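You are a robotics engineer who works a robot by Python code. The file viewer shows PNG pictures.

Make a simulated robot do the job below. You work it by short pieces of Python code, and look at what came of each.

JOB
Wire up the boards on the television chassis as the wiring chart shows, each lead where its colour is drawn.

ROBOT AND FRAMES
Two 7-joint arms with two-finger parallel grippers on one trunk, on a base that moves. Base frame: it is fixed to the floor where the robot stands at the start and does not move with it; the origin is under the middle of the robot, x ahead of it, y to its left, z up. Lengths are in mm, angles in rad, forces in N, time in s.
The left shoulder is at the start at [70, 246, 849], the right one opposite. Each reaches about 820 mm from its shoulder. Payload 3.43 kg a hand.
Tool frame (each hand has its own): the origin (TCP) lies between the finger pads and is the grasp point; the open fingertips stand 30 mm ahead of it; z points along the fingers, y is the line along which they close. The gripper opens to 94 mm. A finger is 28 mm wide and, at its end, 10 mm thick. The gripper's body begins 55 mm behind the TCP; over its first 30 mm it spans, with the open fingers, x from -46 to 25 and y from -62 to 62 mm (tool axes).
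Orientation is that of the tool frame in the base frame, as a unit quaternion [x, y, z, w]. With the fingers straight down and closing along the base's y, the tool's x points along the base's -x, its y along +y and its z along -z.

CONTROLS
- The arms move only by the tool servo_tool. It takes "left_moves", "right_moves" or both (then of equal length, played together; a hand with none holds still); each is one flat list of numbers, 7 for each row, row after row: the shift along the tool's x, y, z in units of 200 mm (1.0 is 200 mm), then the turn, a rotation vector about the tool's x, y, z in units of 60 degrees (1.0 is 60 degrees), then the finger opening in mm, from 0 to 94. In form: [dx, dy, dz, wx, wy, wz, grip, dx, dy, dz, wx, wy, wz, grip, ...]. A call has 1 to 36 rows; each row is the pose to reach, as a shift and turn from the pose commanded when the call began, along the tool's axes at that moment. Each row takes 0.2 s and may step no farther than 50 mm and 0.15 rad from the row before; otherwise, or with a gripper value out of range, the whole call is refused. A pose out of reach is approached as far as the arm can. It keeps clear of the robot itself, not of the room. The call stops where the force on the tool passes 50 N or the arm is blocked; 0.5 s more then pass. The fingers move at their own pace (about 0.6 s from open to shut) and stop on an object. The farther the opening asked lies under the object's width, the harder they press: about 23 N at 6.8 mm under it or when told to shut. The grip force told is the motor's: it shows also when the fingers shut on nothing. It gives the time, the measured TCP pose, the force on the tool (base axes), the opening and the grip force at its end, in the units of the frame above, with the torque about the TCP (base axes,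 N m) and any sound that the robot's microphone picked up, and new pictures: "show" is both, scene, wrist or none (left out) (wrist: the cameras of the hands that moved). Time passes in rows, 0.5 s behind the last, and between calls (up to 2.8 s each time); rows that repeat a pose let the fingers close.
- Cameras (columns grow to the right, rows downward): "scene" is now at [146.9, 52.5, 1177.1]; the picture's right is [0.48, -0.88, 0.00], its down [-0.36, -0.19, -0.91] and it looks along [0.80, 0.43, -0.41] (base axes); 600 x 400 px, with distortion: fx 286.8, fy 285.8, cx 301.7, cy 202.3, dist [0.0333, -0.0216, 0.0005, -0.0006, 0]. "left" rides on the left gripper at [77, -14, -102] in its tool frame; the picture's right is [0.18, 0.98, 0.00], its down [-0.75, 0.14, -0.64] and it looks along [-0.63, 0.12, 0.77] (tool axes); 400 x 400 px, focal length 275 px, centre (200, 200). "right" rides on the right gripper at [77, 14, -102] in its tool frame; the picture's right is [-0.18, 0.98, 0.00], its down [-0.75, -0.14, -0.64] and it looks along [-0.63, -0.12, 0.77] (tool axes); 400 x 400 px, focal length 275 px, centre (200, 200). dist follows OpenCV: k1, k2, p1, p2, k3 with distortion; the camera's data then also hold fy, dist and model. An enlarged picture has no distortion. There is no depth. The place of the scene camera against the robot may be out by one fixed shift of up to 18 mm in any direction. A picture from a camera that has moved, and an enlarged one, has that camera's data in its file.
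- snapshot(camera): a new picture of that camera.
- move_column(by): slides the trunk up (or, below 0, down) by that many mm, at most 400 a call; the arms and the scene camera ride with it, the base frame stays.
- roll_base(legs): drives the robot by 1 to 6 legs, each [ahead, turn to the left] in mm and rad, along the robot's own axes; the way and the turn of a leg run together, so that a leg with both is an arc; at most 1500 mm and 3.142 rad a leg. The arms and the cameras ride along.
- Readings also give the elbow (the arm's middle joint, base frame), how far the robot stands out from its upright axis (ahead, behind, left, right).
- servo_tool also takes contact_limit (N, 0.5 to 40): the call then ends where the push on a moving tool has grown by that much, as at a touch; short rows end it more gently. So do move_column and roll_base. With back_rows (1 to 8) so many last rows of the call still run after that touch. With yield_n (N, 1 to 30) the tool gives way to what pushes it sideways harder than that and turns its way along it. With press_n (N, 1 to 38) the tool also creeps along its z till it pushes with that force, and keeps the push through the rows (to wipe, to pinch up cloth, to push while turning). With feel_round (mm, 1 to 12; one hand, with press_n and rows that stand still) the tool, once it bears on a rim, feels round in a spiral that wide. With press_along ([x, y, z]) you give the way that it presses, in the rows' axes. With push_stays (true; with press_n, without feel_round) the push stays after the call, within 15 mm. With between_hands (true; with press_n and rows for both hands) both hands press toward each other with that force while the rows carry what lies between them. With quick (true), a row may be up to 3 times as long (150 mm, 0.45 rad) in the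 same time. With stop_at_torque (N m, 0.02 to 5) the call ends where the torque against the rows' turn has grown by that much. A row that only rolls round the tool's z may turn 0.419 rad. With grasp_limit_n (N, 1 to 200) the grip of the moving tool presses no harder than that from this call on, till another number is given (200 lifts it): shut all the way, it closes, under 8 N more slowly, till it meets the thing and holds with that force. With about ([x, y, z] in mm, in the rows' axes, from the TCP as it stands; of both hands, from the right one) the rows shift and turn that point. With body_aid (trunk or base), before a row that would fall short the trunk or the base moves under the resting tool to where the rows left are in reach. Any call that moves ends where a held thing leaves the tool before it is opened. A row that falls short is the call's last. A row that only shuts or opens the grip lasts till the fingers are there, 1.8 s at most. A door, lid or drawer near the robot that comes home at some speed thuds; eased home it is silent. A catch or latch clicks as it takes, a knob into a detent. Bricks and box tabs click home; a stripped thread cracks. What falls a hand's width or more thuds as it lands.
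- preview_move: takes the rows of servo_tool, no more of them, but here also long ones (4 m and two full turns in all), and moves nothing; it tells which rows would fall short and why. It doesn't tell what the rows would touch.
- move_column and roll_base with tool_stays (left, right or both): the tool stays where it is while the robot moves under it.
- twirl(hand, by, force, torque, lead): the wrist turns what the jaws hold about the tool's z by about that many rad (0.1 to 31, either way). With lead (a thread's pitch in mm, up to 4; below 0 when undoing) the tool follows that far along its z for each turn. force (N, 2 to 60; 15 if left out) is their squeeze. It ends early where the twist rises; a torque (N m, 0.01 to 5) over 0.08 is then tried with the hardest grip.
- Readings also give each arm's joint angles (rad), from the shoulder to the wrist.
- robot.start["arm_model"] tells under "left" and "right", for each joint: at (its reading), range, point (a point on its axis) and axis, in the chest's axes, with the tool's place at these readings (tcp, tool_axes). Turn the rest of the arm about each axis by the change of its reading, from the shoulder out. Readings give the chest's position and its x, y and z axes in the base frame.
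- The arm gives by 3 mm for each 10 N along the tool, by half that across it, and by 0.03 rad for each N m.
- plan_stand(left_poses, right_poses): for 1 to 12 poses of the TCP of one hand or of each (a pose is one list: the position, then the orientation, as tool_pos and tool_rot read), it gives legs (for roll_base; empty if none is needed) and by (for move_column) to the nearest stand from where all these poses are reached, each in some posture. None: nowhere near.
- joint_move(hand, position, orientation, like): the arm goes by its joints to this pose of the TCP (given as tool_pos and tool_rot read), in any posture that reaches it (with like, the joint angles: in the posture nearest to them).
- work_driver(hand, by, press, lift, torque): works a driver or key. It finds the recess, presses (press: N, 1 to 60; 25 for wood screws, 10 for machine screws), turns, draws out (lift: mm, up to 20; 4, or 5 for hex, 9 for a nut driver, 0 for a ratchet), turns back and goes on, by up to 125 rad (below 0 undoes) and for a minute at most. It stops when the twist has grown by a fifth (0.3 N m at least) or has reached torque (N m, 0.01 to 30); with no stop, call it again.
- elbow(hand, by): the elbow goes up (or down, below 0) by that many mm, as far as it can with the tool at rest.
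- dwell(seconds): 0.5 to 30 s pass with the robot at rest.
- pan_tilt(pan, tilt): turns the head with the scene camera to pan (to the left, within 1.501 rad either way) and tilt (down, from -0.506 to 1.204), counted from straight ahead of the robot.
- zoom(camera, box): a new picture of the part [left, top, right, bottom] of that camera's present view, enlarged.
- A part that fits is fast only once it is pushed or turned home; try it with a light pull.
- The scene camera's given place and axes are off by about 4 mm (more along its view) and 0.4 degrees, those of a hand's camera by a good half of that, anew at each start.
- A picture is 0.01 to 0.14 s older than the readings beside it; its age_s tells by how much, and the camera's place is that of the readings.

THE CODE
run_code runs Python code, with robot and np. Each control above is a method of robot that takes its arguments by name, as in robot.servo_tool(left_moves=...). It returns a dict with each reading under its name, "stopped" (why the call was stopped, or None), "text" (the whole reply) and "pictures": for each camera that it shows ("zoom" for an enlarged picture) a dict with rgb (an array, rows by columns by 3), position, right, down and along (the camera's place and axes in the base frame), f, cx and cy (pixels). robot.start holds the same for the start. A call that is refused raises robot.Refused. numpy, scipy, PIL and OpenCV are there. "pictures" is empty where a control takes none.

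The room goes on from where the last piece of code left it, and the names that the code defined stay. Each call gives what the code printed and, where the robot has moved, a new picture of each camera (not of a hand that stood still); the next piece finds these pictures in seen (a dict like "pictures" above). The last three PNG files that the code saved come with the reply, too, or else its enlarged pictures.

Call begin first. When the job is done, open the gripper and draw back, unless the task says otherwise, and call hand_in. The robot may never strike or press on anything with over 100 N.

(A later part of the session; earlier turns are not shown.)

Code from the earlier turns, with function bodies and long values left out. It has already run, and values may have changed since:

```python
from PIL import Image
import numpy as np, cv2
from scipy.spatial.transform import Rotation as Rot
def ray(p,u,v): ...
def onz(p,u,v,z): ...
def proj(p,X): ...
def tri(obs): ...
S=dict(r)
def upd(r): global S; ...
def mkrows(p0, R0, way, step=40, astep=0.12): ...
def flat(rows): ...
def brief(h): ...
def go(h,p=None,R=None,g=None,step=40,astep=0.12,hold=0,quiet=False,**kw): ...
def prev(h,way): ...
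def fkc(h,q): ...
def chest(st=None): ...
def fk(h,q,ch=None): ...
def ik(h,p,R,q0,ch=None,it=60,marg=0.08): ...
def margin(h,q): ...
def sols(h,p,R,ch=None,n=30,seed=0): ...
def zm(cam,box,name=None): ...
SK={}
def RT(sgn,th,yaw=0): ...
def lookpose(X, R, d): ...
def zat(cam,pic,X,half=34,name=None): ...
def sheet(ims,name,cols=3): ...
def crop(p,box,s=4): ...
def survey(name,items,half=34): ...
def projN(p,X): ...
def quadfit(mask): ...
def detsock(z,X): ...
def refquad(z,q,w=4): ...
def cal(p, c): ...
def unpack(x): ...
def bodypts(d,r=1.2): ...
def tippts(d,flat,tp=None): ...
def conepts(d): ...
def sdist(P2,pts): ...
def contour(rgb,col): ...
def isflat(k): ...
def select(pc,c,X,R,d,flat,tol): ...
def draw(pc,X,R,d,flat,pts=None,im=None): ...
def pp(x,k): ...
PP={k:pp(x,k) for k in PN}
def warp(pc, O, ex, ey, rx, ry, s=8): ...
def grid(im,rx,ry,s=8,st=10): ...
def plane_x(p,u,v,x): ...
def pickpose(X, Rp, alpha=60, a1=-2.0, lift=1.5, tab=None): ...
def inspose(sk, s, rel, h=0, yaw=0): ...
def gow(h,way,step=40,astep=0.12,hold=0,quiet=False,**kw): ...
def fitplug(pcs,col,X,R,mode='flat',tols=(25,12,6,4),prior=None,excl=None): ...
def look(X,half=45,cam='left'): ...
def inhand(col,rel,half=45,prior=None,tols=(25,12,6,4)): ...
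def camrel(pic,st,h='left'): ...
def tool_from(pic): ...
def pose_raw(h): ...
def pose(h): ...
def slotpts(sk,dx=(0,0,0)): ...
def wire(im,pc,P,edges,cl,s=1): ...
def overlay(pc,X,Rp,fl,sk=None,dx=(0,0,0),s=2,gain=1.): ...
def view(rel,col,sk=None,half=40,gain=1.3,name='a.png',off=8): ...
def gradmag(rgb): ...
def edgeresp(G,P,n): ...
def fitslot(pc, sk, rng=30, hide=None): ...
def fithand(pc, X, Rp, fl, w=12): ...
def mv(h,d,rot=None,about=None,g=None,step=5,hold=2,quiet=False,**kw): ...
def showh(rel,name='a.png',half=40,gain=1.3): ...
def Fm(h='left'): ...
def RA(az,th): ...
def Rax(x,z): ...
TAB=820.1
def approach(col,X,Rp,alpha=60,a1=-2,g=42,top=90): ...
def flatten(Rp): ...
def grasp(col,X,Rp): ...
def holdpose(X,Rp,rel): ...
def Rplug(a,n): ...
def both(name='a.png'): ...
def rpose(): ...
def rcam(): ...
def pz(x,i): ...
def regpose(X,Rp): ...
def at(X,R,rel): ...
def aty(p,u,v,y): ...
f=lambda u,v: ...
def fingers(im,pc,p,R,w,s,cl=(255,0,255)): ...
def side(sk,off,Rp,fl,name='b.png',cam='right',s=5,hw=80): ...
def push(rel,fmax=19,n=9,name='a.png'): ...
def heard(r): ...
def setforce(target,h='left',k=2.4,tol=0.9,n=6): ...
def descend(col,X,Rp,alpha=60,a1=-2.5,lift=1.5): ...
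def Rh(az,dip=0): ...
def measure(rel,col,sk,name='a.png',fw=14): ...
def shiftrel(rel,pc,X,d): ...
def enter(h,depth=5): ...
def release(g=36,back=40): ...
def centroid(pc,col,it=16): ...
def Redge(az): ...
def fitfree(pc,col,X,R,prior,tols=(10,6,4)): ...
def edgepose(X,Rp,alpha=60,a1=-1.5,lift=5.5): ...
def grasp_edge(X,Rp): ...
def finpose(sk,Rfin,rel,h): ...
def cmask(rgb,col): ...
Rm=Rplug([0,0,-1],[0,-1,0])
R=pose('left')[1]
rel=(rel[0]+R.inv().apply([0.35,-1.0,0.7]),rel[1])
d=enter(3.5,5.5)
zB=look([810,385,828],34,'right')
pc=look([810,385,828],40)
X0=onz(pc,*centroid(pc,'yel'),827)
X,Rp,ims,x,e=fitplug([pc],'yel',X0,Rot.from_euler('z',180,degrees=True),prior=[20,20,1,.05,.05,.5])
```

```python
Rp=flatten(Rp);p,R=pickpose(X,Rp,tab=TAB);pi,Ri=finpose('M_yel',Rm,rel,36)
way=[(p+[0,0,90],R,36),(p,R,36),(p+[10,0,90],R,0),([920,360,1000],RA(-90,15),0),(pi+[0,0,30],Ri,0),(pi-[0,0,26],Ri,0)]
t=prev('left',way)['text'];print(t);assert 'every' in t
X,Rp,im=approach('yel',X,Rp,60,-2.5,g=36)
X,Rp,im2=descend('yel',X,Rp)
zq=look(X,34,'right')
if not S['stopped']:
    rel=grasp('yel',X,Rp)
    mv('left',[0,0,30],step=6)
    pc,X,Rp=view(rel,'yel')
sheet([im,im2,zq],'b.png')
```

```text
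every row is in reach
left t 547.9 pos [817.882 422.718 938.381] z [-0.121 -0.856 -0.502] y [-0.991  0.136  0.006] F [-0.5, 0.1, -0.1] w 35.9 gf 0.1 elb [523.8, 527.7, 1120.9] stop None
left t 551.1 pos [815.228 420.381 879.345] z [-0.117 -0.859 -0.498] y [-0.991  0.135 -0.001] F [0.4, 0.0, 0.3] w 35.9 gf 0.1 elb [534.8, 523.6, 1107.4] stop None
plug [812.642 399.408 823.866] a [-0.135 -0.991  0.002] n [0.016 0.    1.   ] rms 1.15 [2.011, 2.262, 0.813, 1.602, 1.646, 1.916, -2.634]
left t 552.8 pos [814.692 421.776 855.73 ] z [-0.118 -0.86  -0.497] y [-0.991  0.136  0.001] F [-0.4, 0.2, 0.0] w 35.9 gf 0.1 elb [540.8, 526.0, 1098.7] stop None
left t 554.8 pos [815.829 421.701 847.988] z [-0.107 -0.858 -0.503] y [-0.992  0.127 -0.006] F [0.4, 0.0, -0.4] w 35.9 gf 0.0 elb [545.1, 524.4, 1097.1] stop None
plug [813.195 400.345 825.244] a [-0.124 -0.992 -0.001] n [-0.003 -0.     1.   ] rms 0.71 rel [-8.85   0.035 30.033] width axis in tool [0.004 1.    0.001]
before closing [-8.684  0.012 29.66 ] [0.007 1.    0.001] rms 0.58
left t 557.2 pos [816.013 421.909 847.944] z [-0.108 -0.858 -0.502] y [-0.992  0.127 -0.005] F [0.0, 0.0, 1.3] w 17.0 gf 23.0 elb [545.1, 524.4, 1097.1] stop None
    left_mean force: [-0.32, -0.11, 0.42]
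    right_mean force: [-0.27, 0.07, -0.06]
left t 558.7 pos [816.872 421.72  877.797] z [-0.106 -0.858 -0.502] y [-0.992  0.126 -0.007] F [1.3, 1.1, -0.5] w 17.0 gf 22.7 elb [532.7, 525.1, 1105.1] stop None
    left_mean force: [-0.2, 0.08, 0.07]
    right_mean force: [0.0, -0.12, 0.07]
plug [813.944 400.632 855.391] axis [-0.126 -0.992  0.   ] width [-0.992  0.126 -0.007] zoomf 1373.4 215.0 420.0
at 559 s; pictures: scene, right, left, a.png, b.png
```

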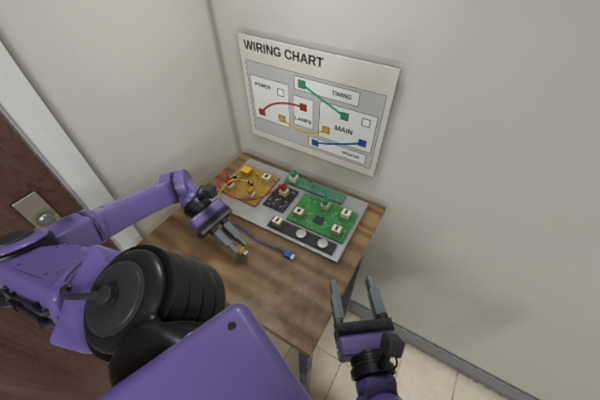

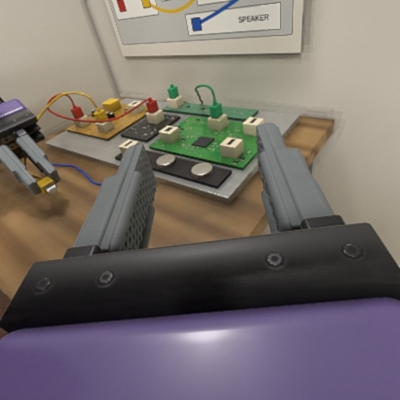

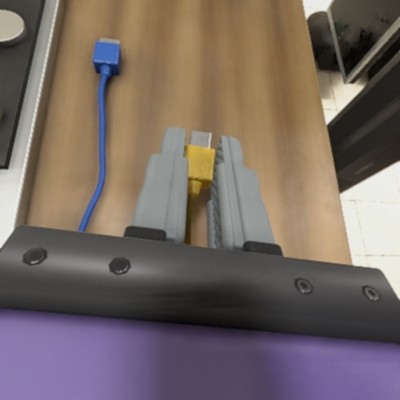

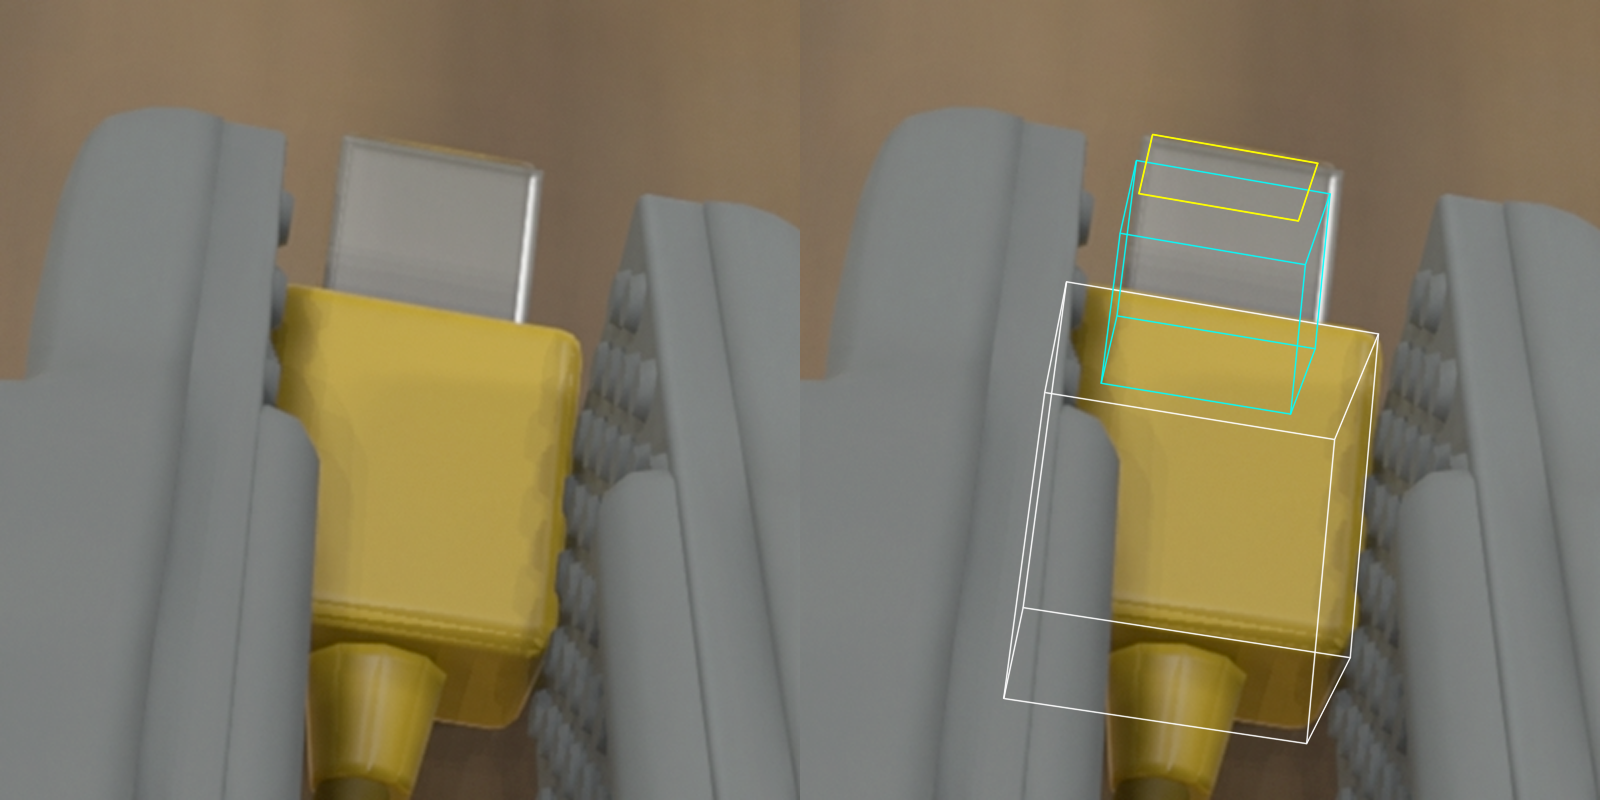

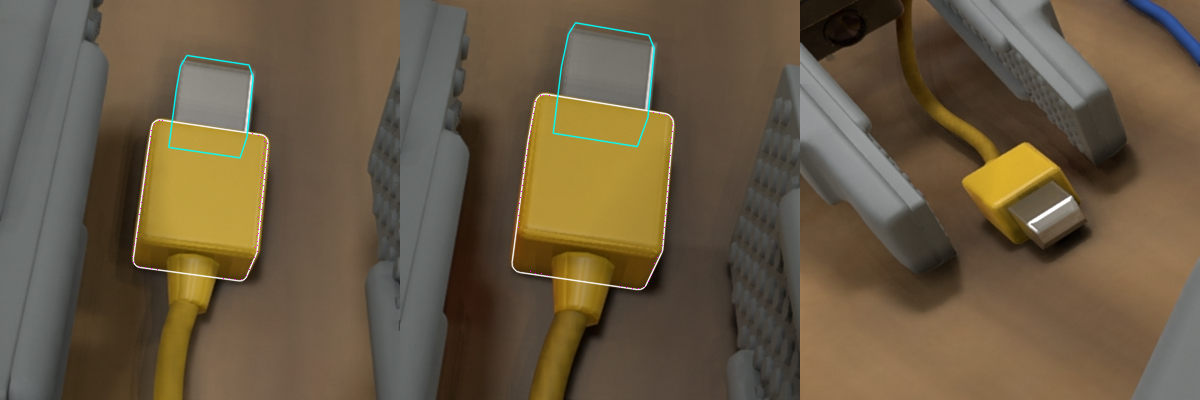

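```python
import inspect
print(pose('left')); print(rel)
print(SK); print(PP)
```

```text
(array([816.872, 421.72 , 877.797]), Rotation.from_matrix(array([[-0.069, -0.992, -0.106],
                            [-0.497,  0.126, -0.858],
                            [ 0.865, -0.007, -0.502]])))
(array([-8.684,  0.4  , 29.66 ]), Rotation.from_matrix(array([[-0.   ,  0.502,  0.865],
                            [ 1.   , -0.   ,  0.   ],
                            [ 0.   ,  0.865, -0.502]])))
{'P_red': array([987.303, 575.086, 858.746]), 'P_yel': array([987.259, 494.958, 858.746]), 'P_x': array([1072.216,  494.82 ,  858.746]), 'L_red': array([1047.075,  414.926,  858.746]), 'T_grn': array([1114.014,  419.866,  858.746]), 'M_yel': array([997.018, 335.065, 858.746]), 'M_grn': array([1057.003,  279.954,  858.746]), 'M_x': array([1056.969,  214.959,  858.746]), 'M_blu': array([991.984, 214.986, 858.746]), 'S_blu': array([939.132, 370.118, 858.746])}
{'bluR': (array([873.835, 297.779, 828.259]), Rotation.from_matrix(array([[-1.   , -0.029,  0.   ],
                            [ 0.029, -1.   ,  0.   ],
                            [ 0.   ,  0.   ,  1.   ]]))), 'yelR': (array([795.334, 285.752, 828.259]), Rotation.from_matrix(array([[-1.   , -0.027,  0.   ],
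                            [ 0.027, -1.   ,  0.   ],
                            [ 0.   ,  0.   ,  1.   ]]))), 'redR': (array([806.182, 180.777, 828.259]), Rotation.from_matrix(array([[-0.992, -0.123,  0.   ],
                            [ 0.123, -0.992,  0.   ],
                            [ 0.   ,  0.   ,  1.   ]]))), 'grnR': (array([725.153, 217.602, 828.259]), Rotation.from_matrix(array([[-0.995, -0.104,  0.   ],
                            [ 0.104, -0.995,  0.   ],
                            [ 0.   ,  0.   ,  1.   ]]))), 'bluL': (array([882.875, 628.054, 828.259]), Rotation.from_matrix(array([[ 1.   ,  0.023,  0.   ],
                            [-0.023,  1.   , -0.   ],
                            [-0.   ,  0.   ,  1.   ]]))), 'yelL': (array([804.366, 615.512, 828.259]), Rotation.from_matrix(array([[ 1.   ,  0.022,  0.   ],
                            [-0.022,  1.   , -0.   ],
                            [-0.   ,  0.   ,  1.   ]]))), 'redL': (array([845.21 , 507.779, 828.259]), Rotation.from_matrix(array([[ 0.993,  0.118,  0.   ],
                            [-0.118,  0.993, -0.   ],
                            [-0.   ,  0.   ,  1.   ]]))), 'grnL': (array([759.462, 544.384, 828.259]), Rotation.from_matrix(array([[ 0.995,  0.102,  0.   ],
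                            [-0.102,  0.995, -0.   ],
                            [-0.   ,  0.   ,  1.   ]])))}
at 559 s; pictures: none, as the robot has not moved
```

```python
r=robot.snapshot(camera='scene'); 
Image.fromarray(r['pictures']['scene']['rgb']).resize((1200,800)).save('a.png')
r=robot.snapshot(camera='left'); 
Image.fromarray(r['pictures']['left']['rgb']).resize((800,800)).save('b.png')
r=robot.snapshot(camera='right'); 
Image.fromarray(r['pictures']['right']['rgb']).resize((800,800)).save('c.png')
```

```text
at 559 s; pictures: a.png, b.png, c.png
```

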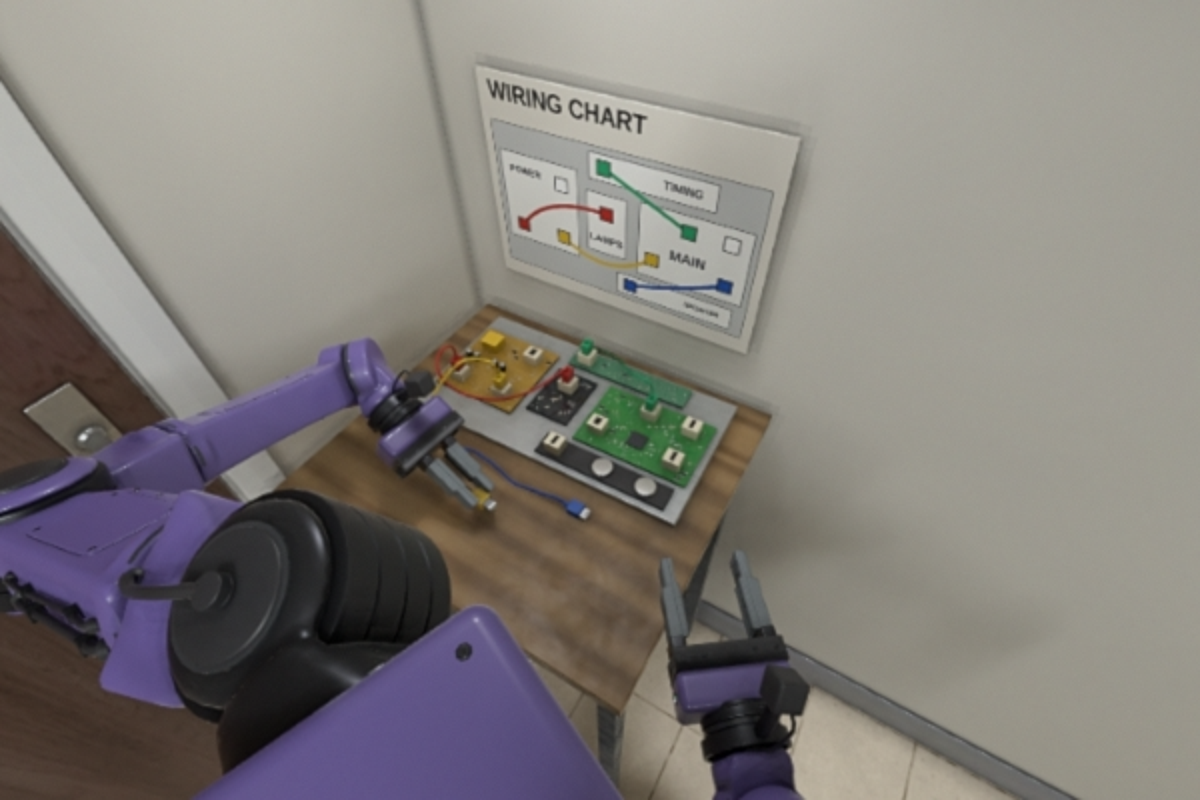

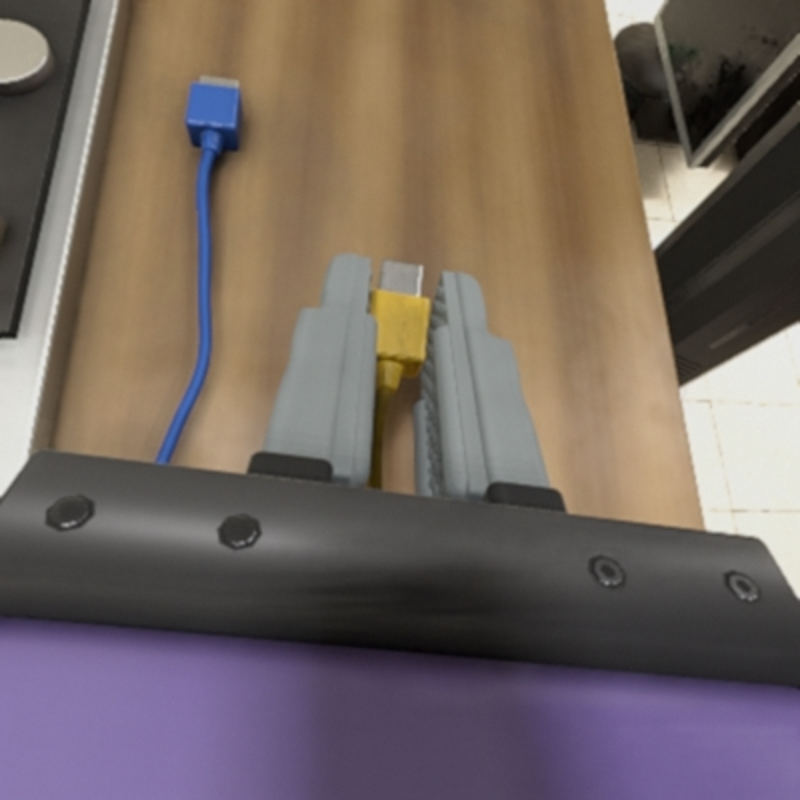

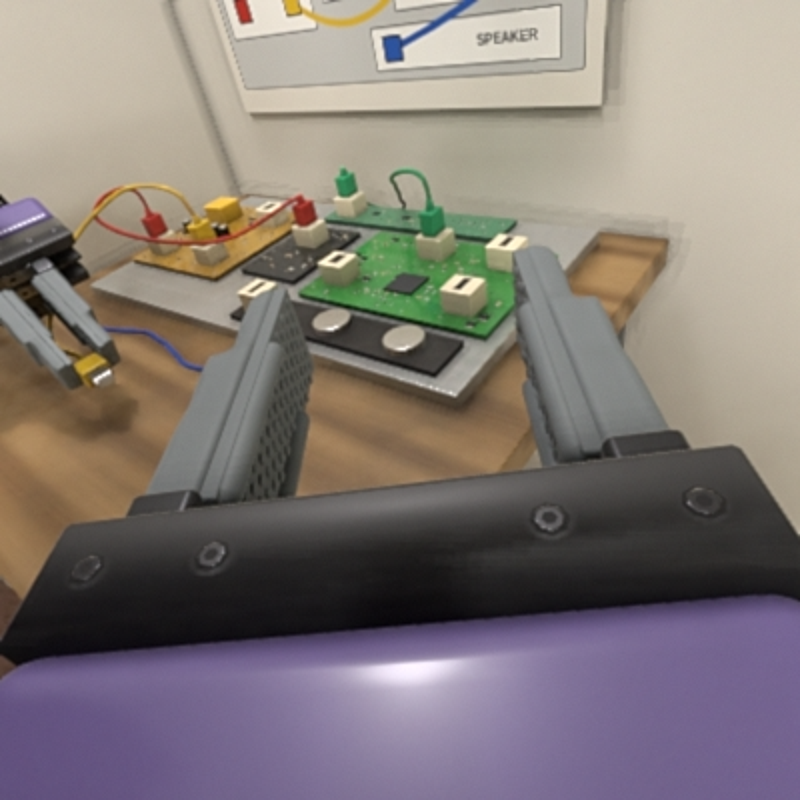

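```python
rel=(np.array([-6.8,0.75,26.8]),rel[1])
Rm=Rplug([0,0,-1],[0,-1,0])
pf,Rf=finpose('M_yel',Rm,rel,36)
print(pf,Rf.as_matrix())
print(prev('left',[([850,400,940],RA(266,50),0),([920,360,1000],RA(-90,15),0),(pf+[0,0,30],Rf,0)])['text'])
gow('left',[([850,400,940],RA(266,50)),([920,360,1000],RA(-90,15))],step=20,astep=0.08,hold=2,contact_limit=8)
if not S['stopped']:
    gow('left',[(pf+[0,0,30],Rf)],step=15,astep=0.07,hold=2,contact_limit=8)
```

```text
[997.768 315.72  914.501] [[ 0.    -1.    -0.   ]
 [-0.865 -0.     0.502]
 [-0.502  0.    -0.865]]
every row is in reach
left t 566.2 pos [920.799 359.959 998.988] z [-0.001 -0.259 -0.966] y [-1.    -0.003  0.002] F [0.6, -0.2, -0.5] w 17.0 gf 23.5 elb [611.2, 537.1, 1161.0] stop None
left t 571.0 pos [996.764 316.236 945.115] z [-0.002  0.506 -0.863] y [-1.     0.001  0.002] F [0.6, -0.4, 0.1] w 17.0 gf 22.5 elb [783.1, 457.9, 1203.4] stop None
at 571 s; pictures: scene, right, left
```

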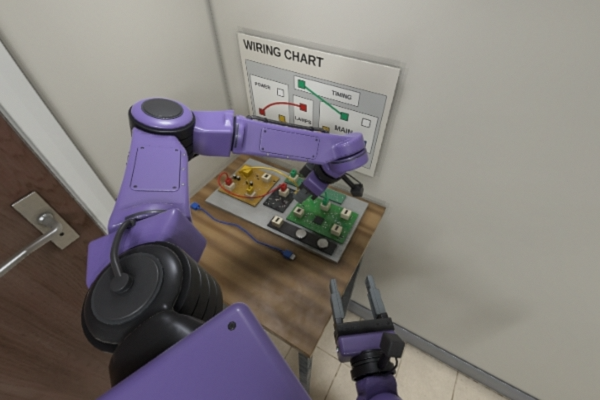

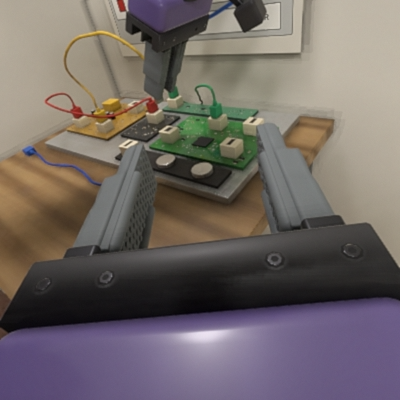

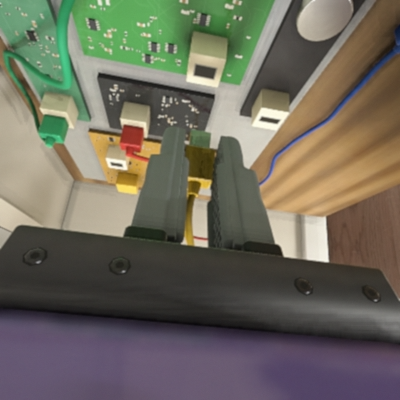

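```python
print(prev('right',[([790,215,930],Rh(28),60)])['text'])
gow('right',[([790,215,930],Rh(28))],step=20,hold=2,contact_limit=8)
gow('left',[(pf,Rf)],step=6,hold=3,contact_limit=5)
off,pc,X,Rp=measure(rel,'yel','M_yel')
z=side('M_yel',off,Rp,False,name='b.png',s=4,hw=100)
print(z['position'],z['f'],z['right'],z['down'])
```

```text
every row is in reach
right t 576.4 pos [790.3 215.8 928.3] z [0.884 0.468 0.001] y [ 0.468 -0.884  0.002] F [-0.2, 0.8, -0.3] w 60.3 gf 0.0 elb [577.1, -201.2, 979.3] stop None
left t 578.5 pos [997.228 314.91  914.612] z [-0.     0.499 -0.867] y [-1.    -0.001 -0.   ] F [0.4, 0.0, -0.1] w 17.0 gf 22.2 elb [789.2, 453.9, 1200.4] stop None
slot dx [ 0.047 -1.562 -0.772] rms 0.06 tip-slot [-0.583  0.576 13.654] los [-0.083  0.833 -0.547] axis [ 0.    -0.004 -1.   ] width [-1.    -0.001 -0.   ]
[ 706.4  154.1 1005.3] 1664.7 [ 0.462 -0.868 -0.184] [-0.633 -0.177 -0.754]
at 579 s; pictures: scene, right, left, a.png, b.png
```

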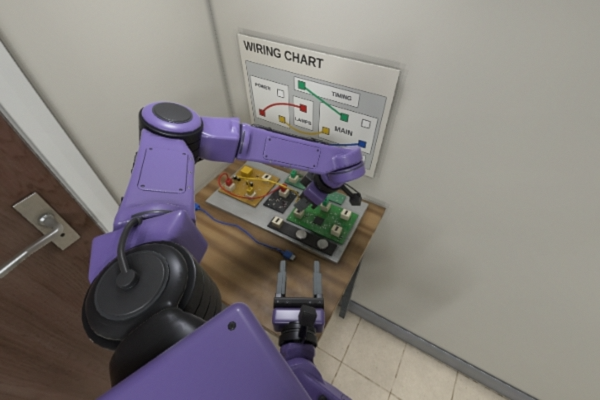

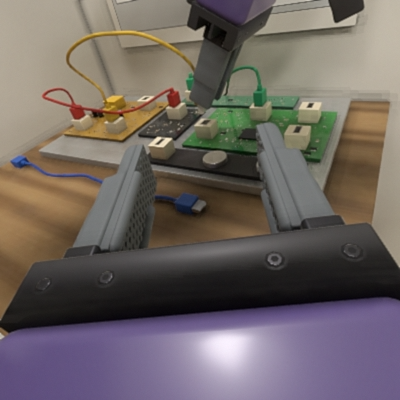

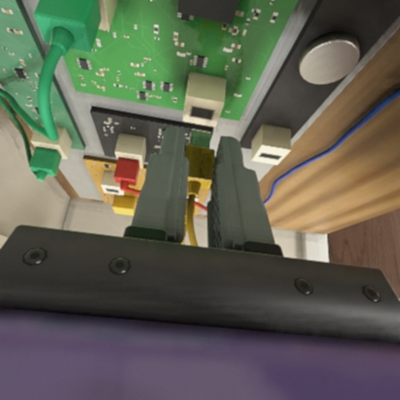

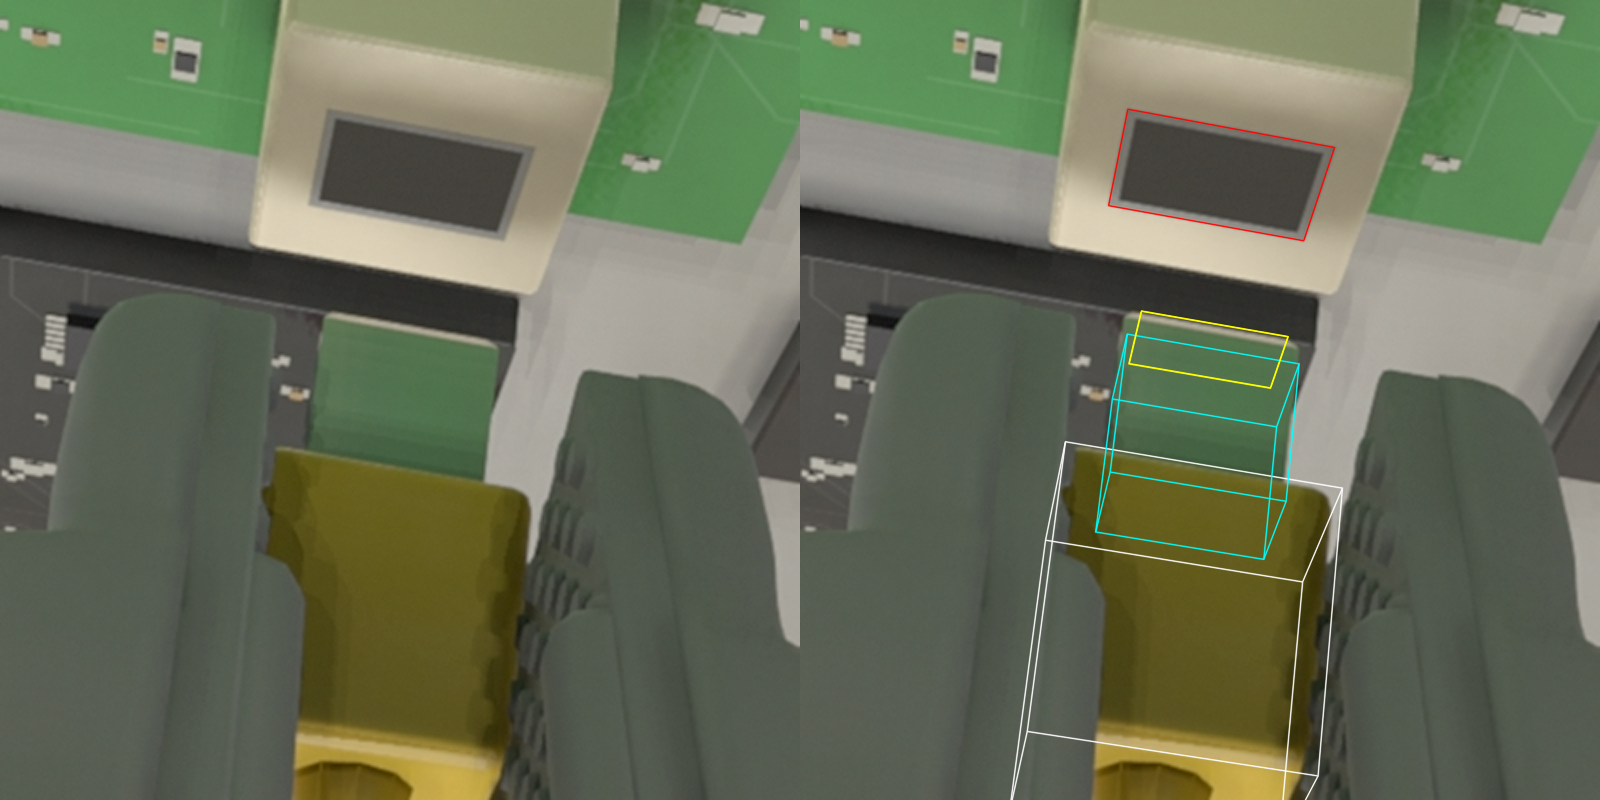

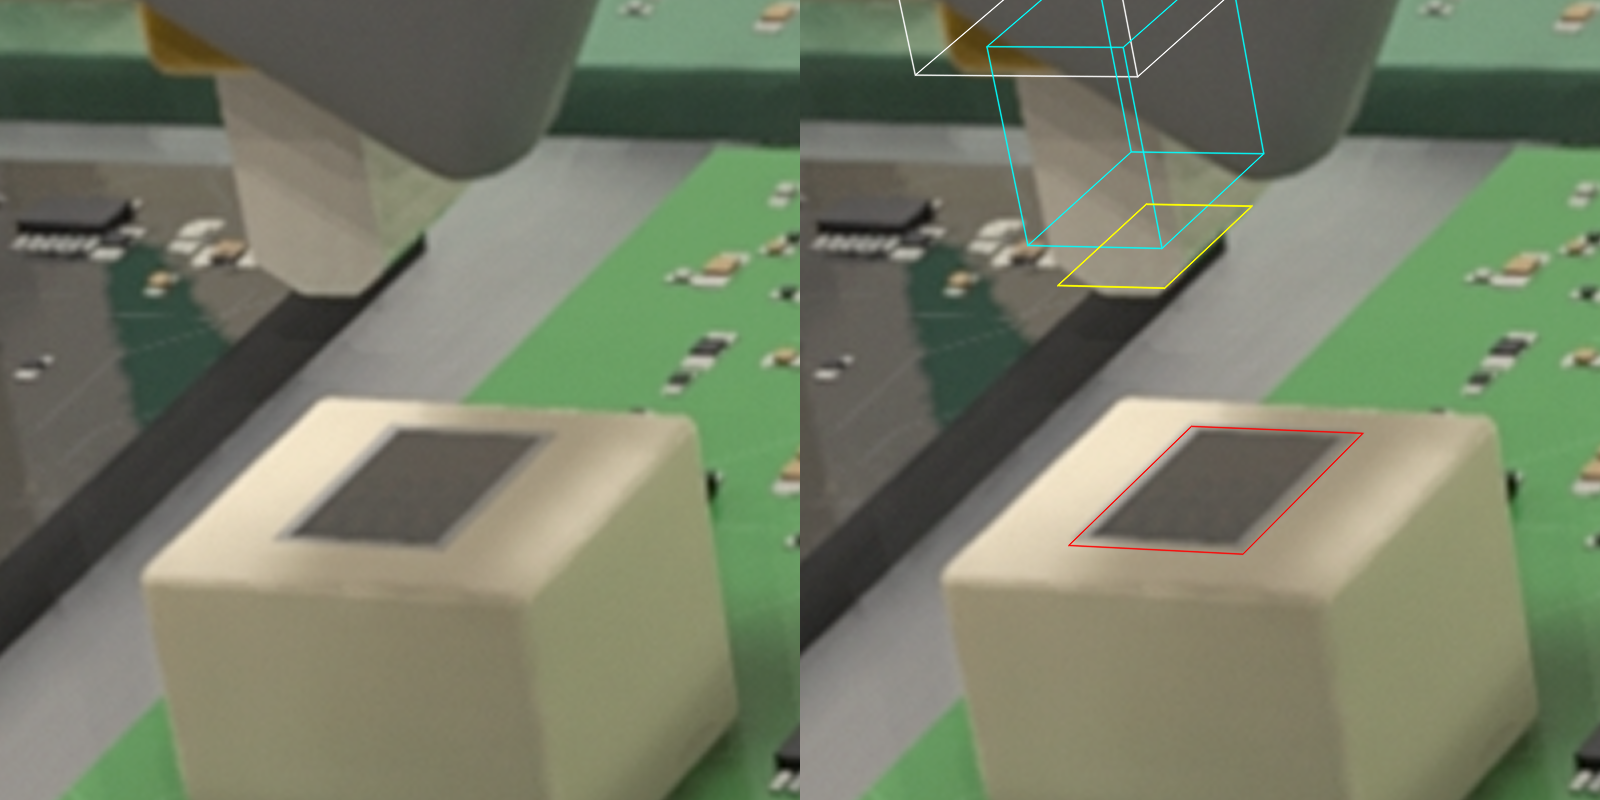

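```python
mv('left',[0.4,0.5,-9],step=2,hold=3,contact_limit=4)
off,pc,X,Rp=measure(rel,'yel','M_yel')
z=side('M_yel',np.array([0,0,4.5]),Rp,False,name='b.png',s=4,hw=100)
```

```text
left t 580.4 pos [997.423 314.928 904.772] z [ 0.002  0.499 -0.867] y [-1.     0.001 -0.002] F [-0.2, -0.1, -0.3] w 17.0 gf 23.2 elb [793.2, 453.5, 1194.6] stop None
    left_mean force: [-0.09, -0.01, -0.59]
    right_mean force: [-0.41, -0.09, 0.03]
slot dx [-0.31  -0.942 -2.187] rms 1.29 tip-slot [ 0.077 -0.03   5.226] los [-0.081  0.833 -0.547] axis [ 0.002 -0.004 -1.   ] width [-1.     0.001 -0.002]
at 580 s; pictures: scene, left, a.png, b.png
```

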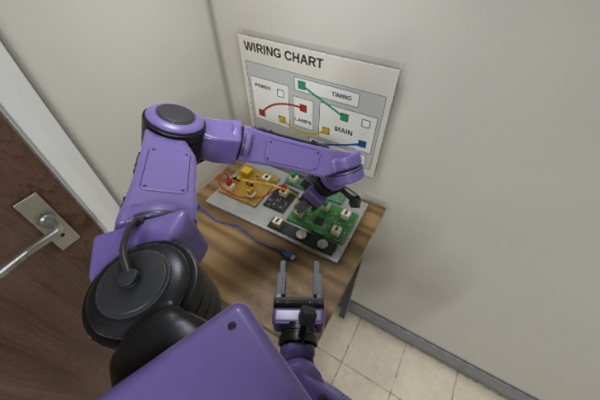

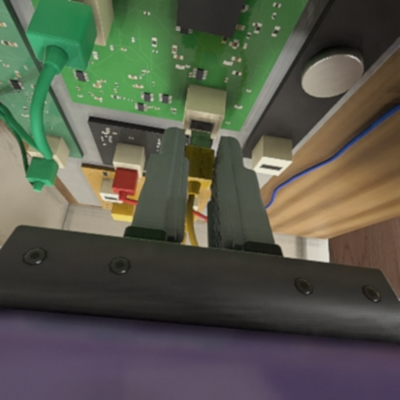

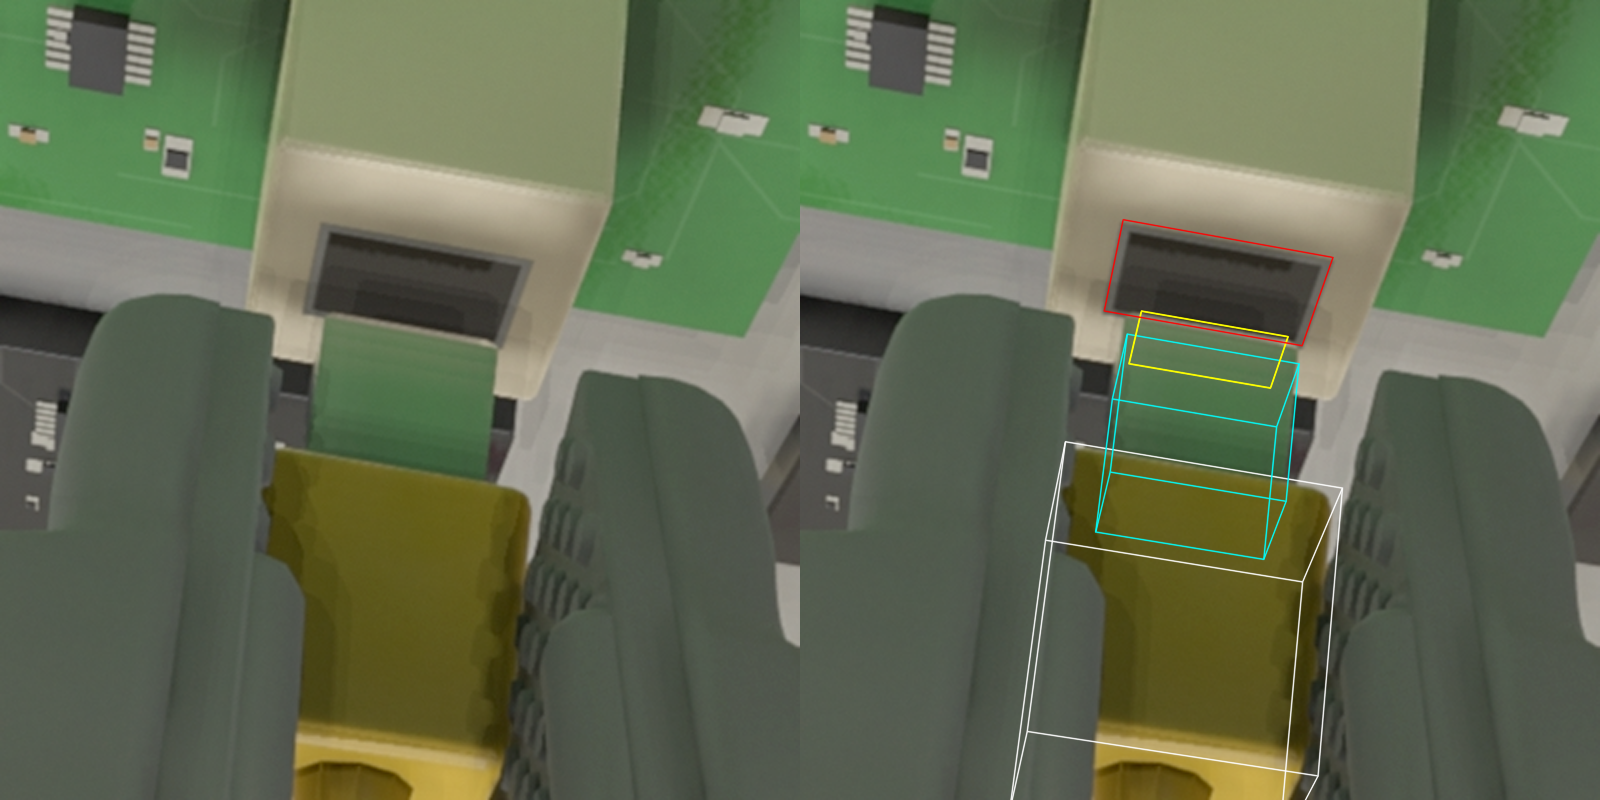

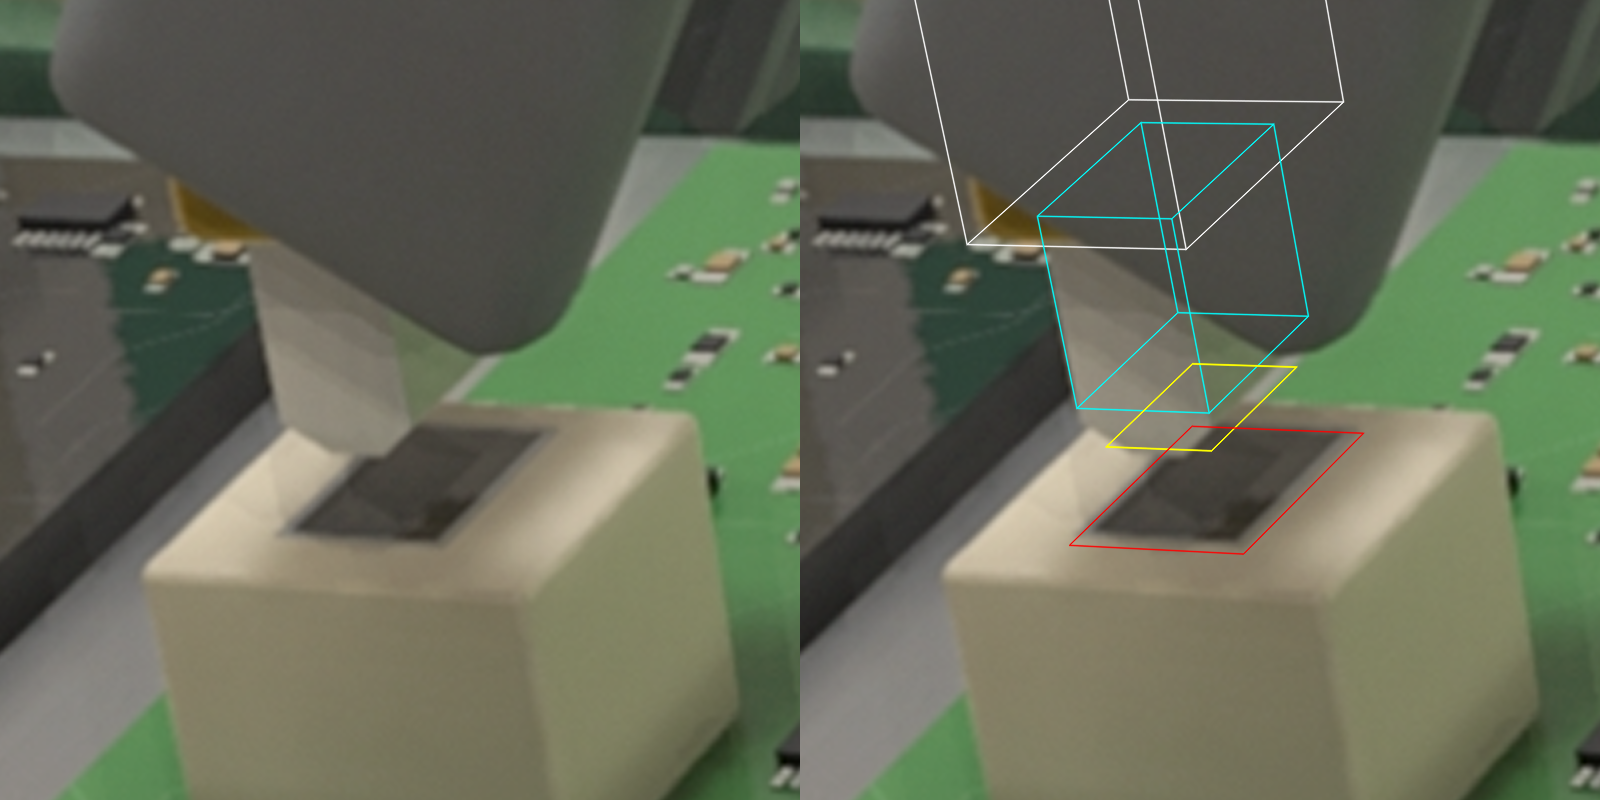

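```python
mv('left',[0,0,-1],step=1,hold=1,quiet=True)
d=enter(3.5,5.5)
if d>2: push(rel,n=10,fmax=17)
z=look(SK['M_yel']+[0,0,8],33,'right');Image.fromarray(z['rgb']).resize((800,800)).save('b.png')
```

```text
left t 584.5 pos [997.505 315.659 896.213] z [ 0.001  0.501 -0.865] y [-1.     0.001 -0.   ] F [-0.5, 0.0, 1.1] w 17.0 gf 22.7 elb [789.5, 449.6, 1195.3] stop stopped in row 15 (left hand): the force on the tool changed by as much as was asked; the commanded pose now lies on the row's line, as far along as the tool got
    left_mean force: [-0.25, 0.83, 3.94]
    right_mean force: [-0.31, 0.01, 0.25]
went 7.4 of 9.0 []
[998.602 314.312 894.568] [-0.33  0.2   2.7 ] [0.08, 0.01, -0.02] 17.0 None []
[998.596 315.208 893.586] [0.15 0.9  4.95] [0.19, -0.01, 0.0] 17.0 None []
[997.727 314.637 891.9  ] [0.14 2.02 9.32] [0.29, -0.02, 0.0] 17.0 None []
[998.539 313.837 890.096] [ 0.18  2.88 11.7 ] [0.36, -0.01, 0.0] 17.0 None []
[998.009 314.993 888.511] [-0.12  2.64  8.65] [0.27, -0.01, 0.02] 17.0 None ['heard: snap']
[996.759 314.318 886.6  ] [-0.37  3.17 12.85] [0.41, -0.04, -0.01] 17.0 None []
[997.25  314.673 885.668] [-1.7   2.59 16.71] [0.52, 0.04, 0.04] 17.0 None []
[997.133 314.371 885.458] [ 0.05  4.84 21.92] [0.6, -0.03, 0.03] 17.0 None []
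at 597 s; pictures: scene, right, left, a.png, b.png
```

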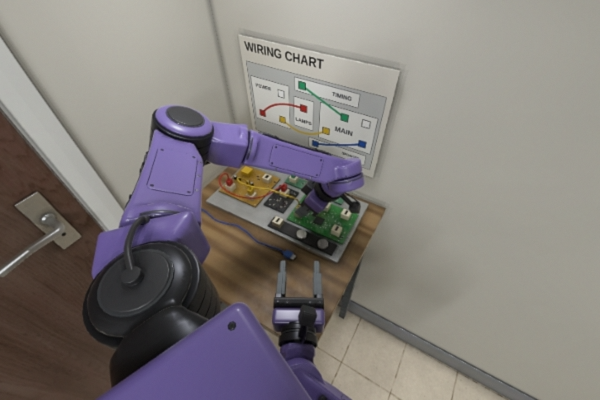

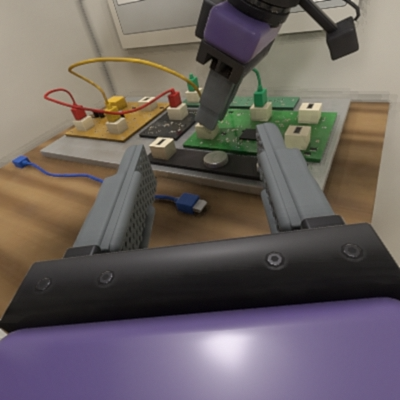

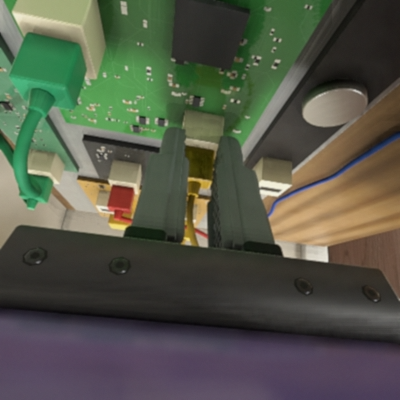

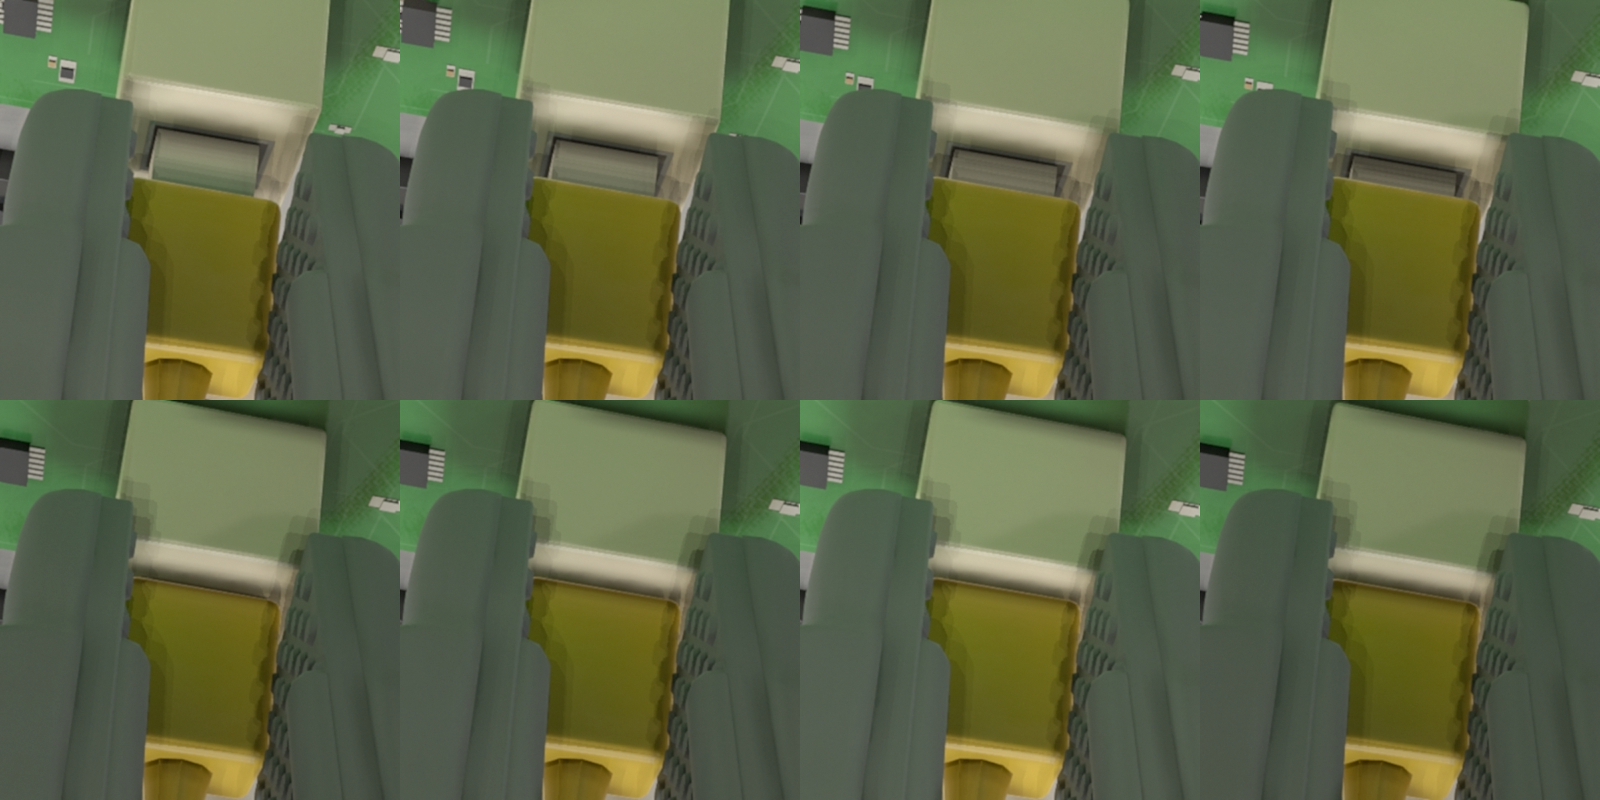

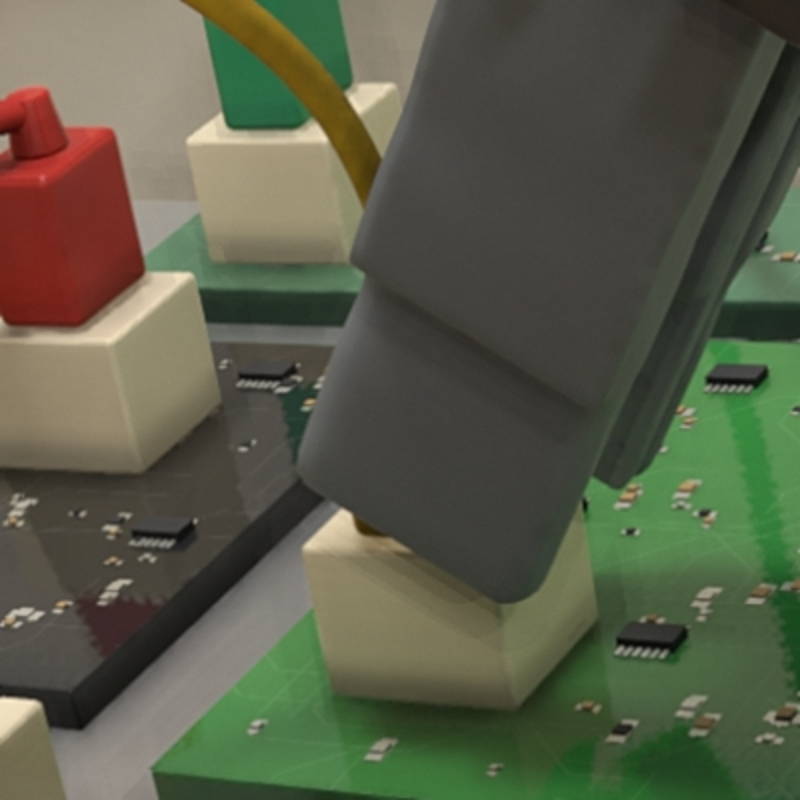

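```python
release(g=30,back=40)
mv('left',[0,-10,60],step=12,contact_limit=6)
z=look(SK['M_yel']+[0,0,8],40,'right');Image.fromarray(z['rgb']).resize((800,800)).save('b.png')
```

```text
F [-1.82  1.88  9.68] []
  F [-2.13 -0.07  2.46] []
  F [-1.16 -0.74 -0.02] []
  F [-1.14 -1.07 -2.3 ] []
pull [-1.14 -1.07 -2.3 ]
  F [-0.78 -0.7   0.34] []
  F [-0.4   0.25  3.18] []
  F [-2.3  -1.19  0.56] []
left t 610.4 pos [997.82  296.034 927.771] z [-0.001  0.499 -0.866] y [-1.    -0.     0.001] F [0.2, -0.1, -0.9] w 29.8 gf 0.0 elb [797.6, 443.2, 1203.1] stop None
left t 613.3 pos [998.672 284.711 986.286] z [-0.003  0.499 -0.867] y [-1.    -0.002  0.003] F [0.2, 0.7, -0.3] w 29.8 gf 0.1 elb [795.7, 445.9, 1227.9] stop None
    left_mean force: [-0.09, -0.49, 0.56]
    right_mean force: [-0.18, 0.07, -0.24]
at 613 s; pictures: scene, right, left, b.png
```

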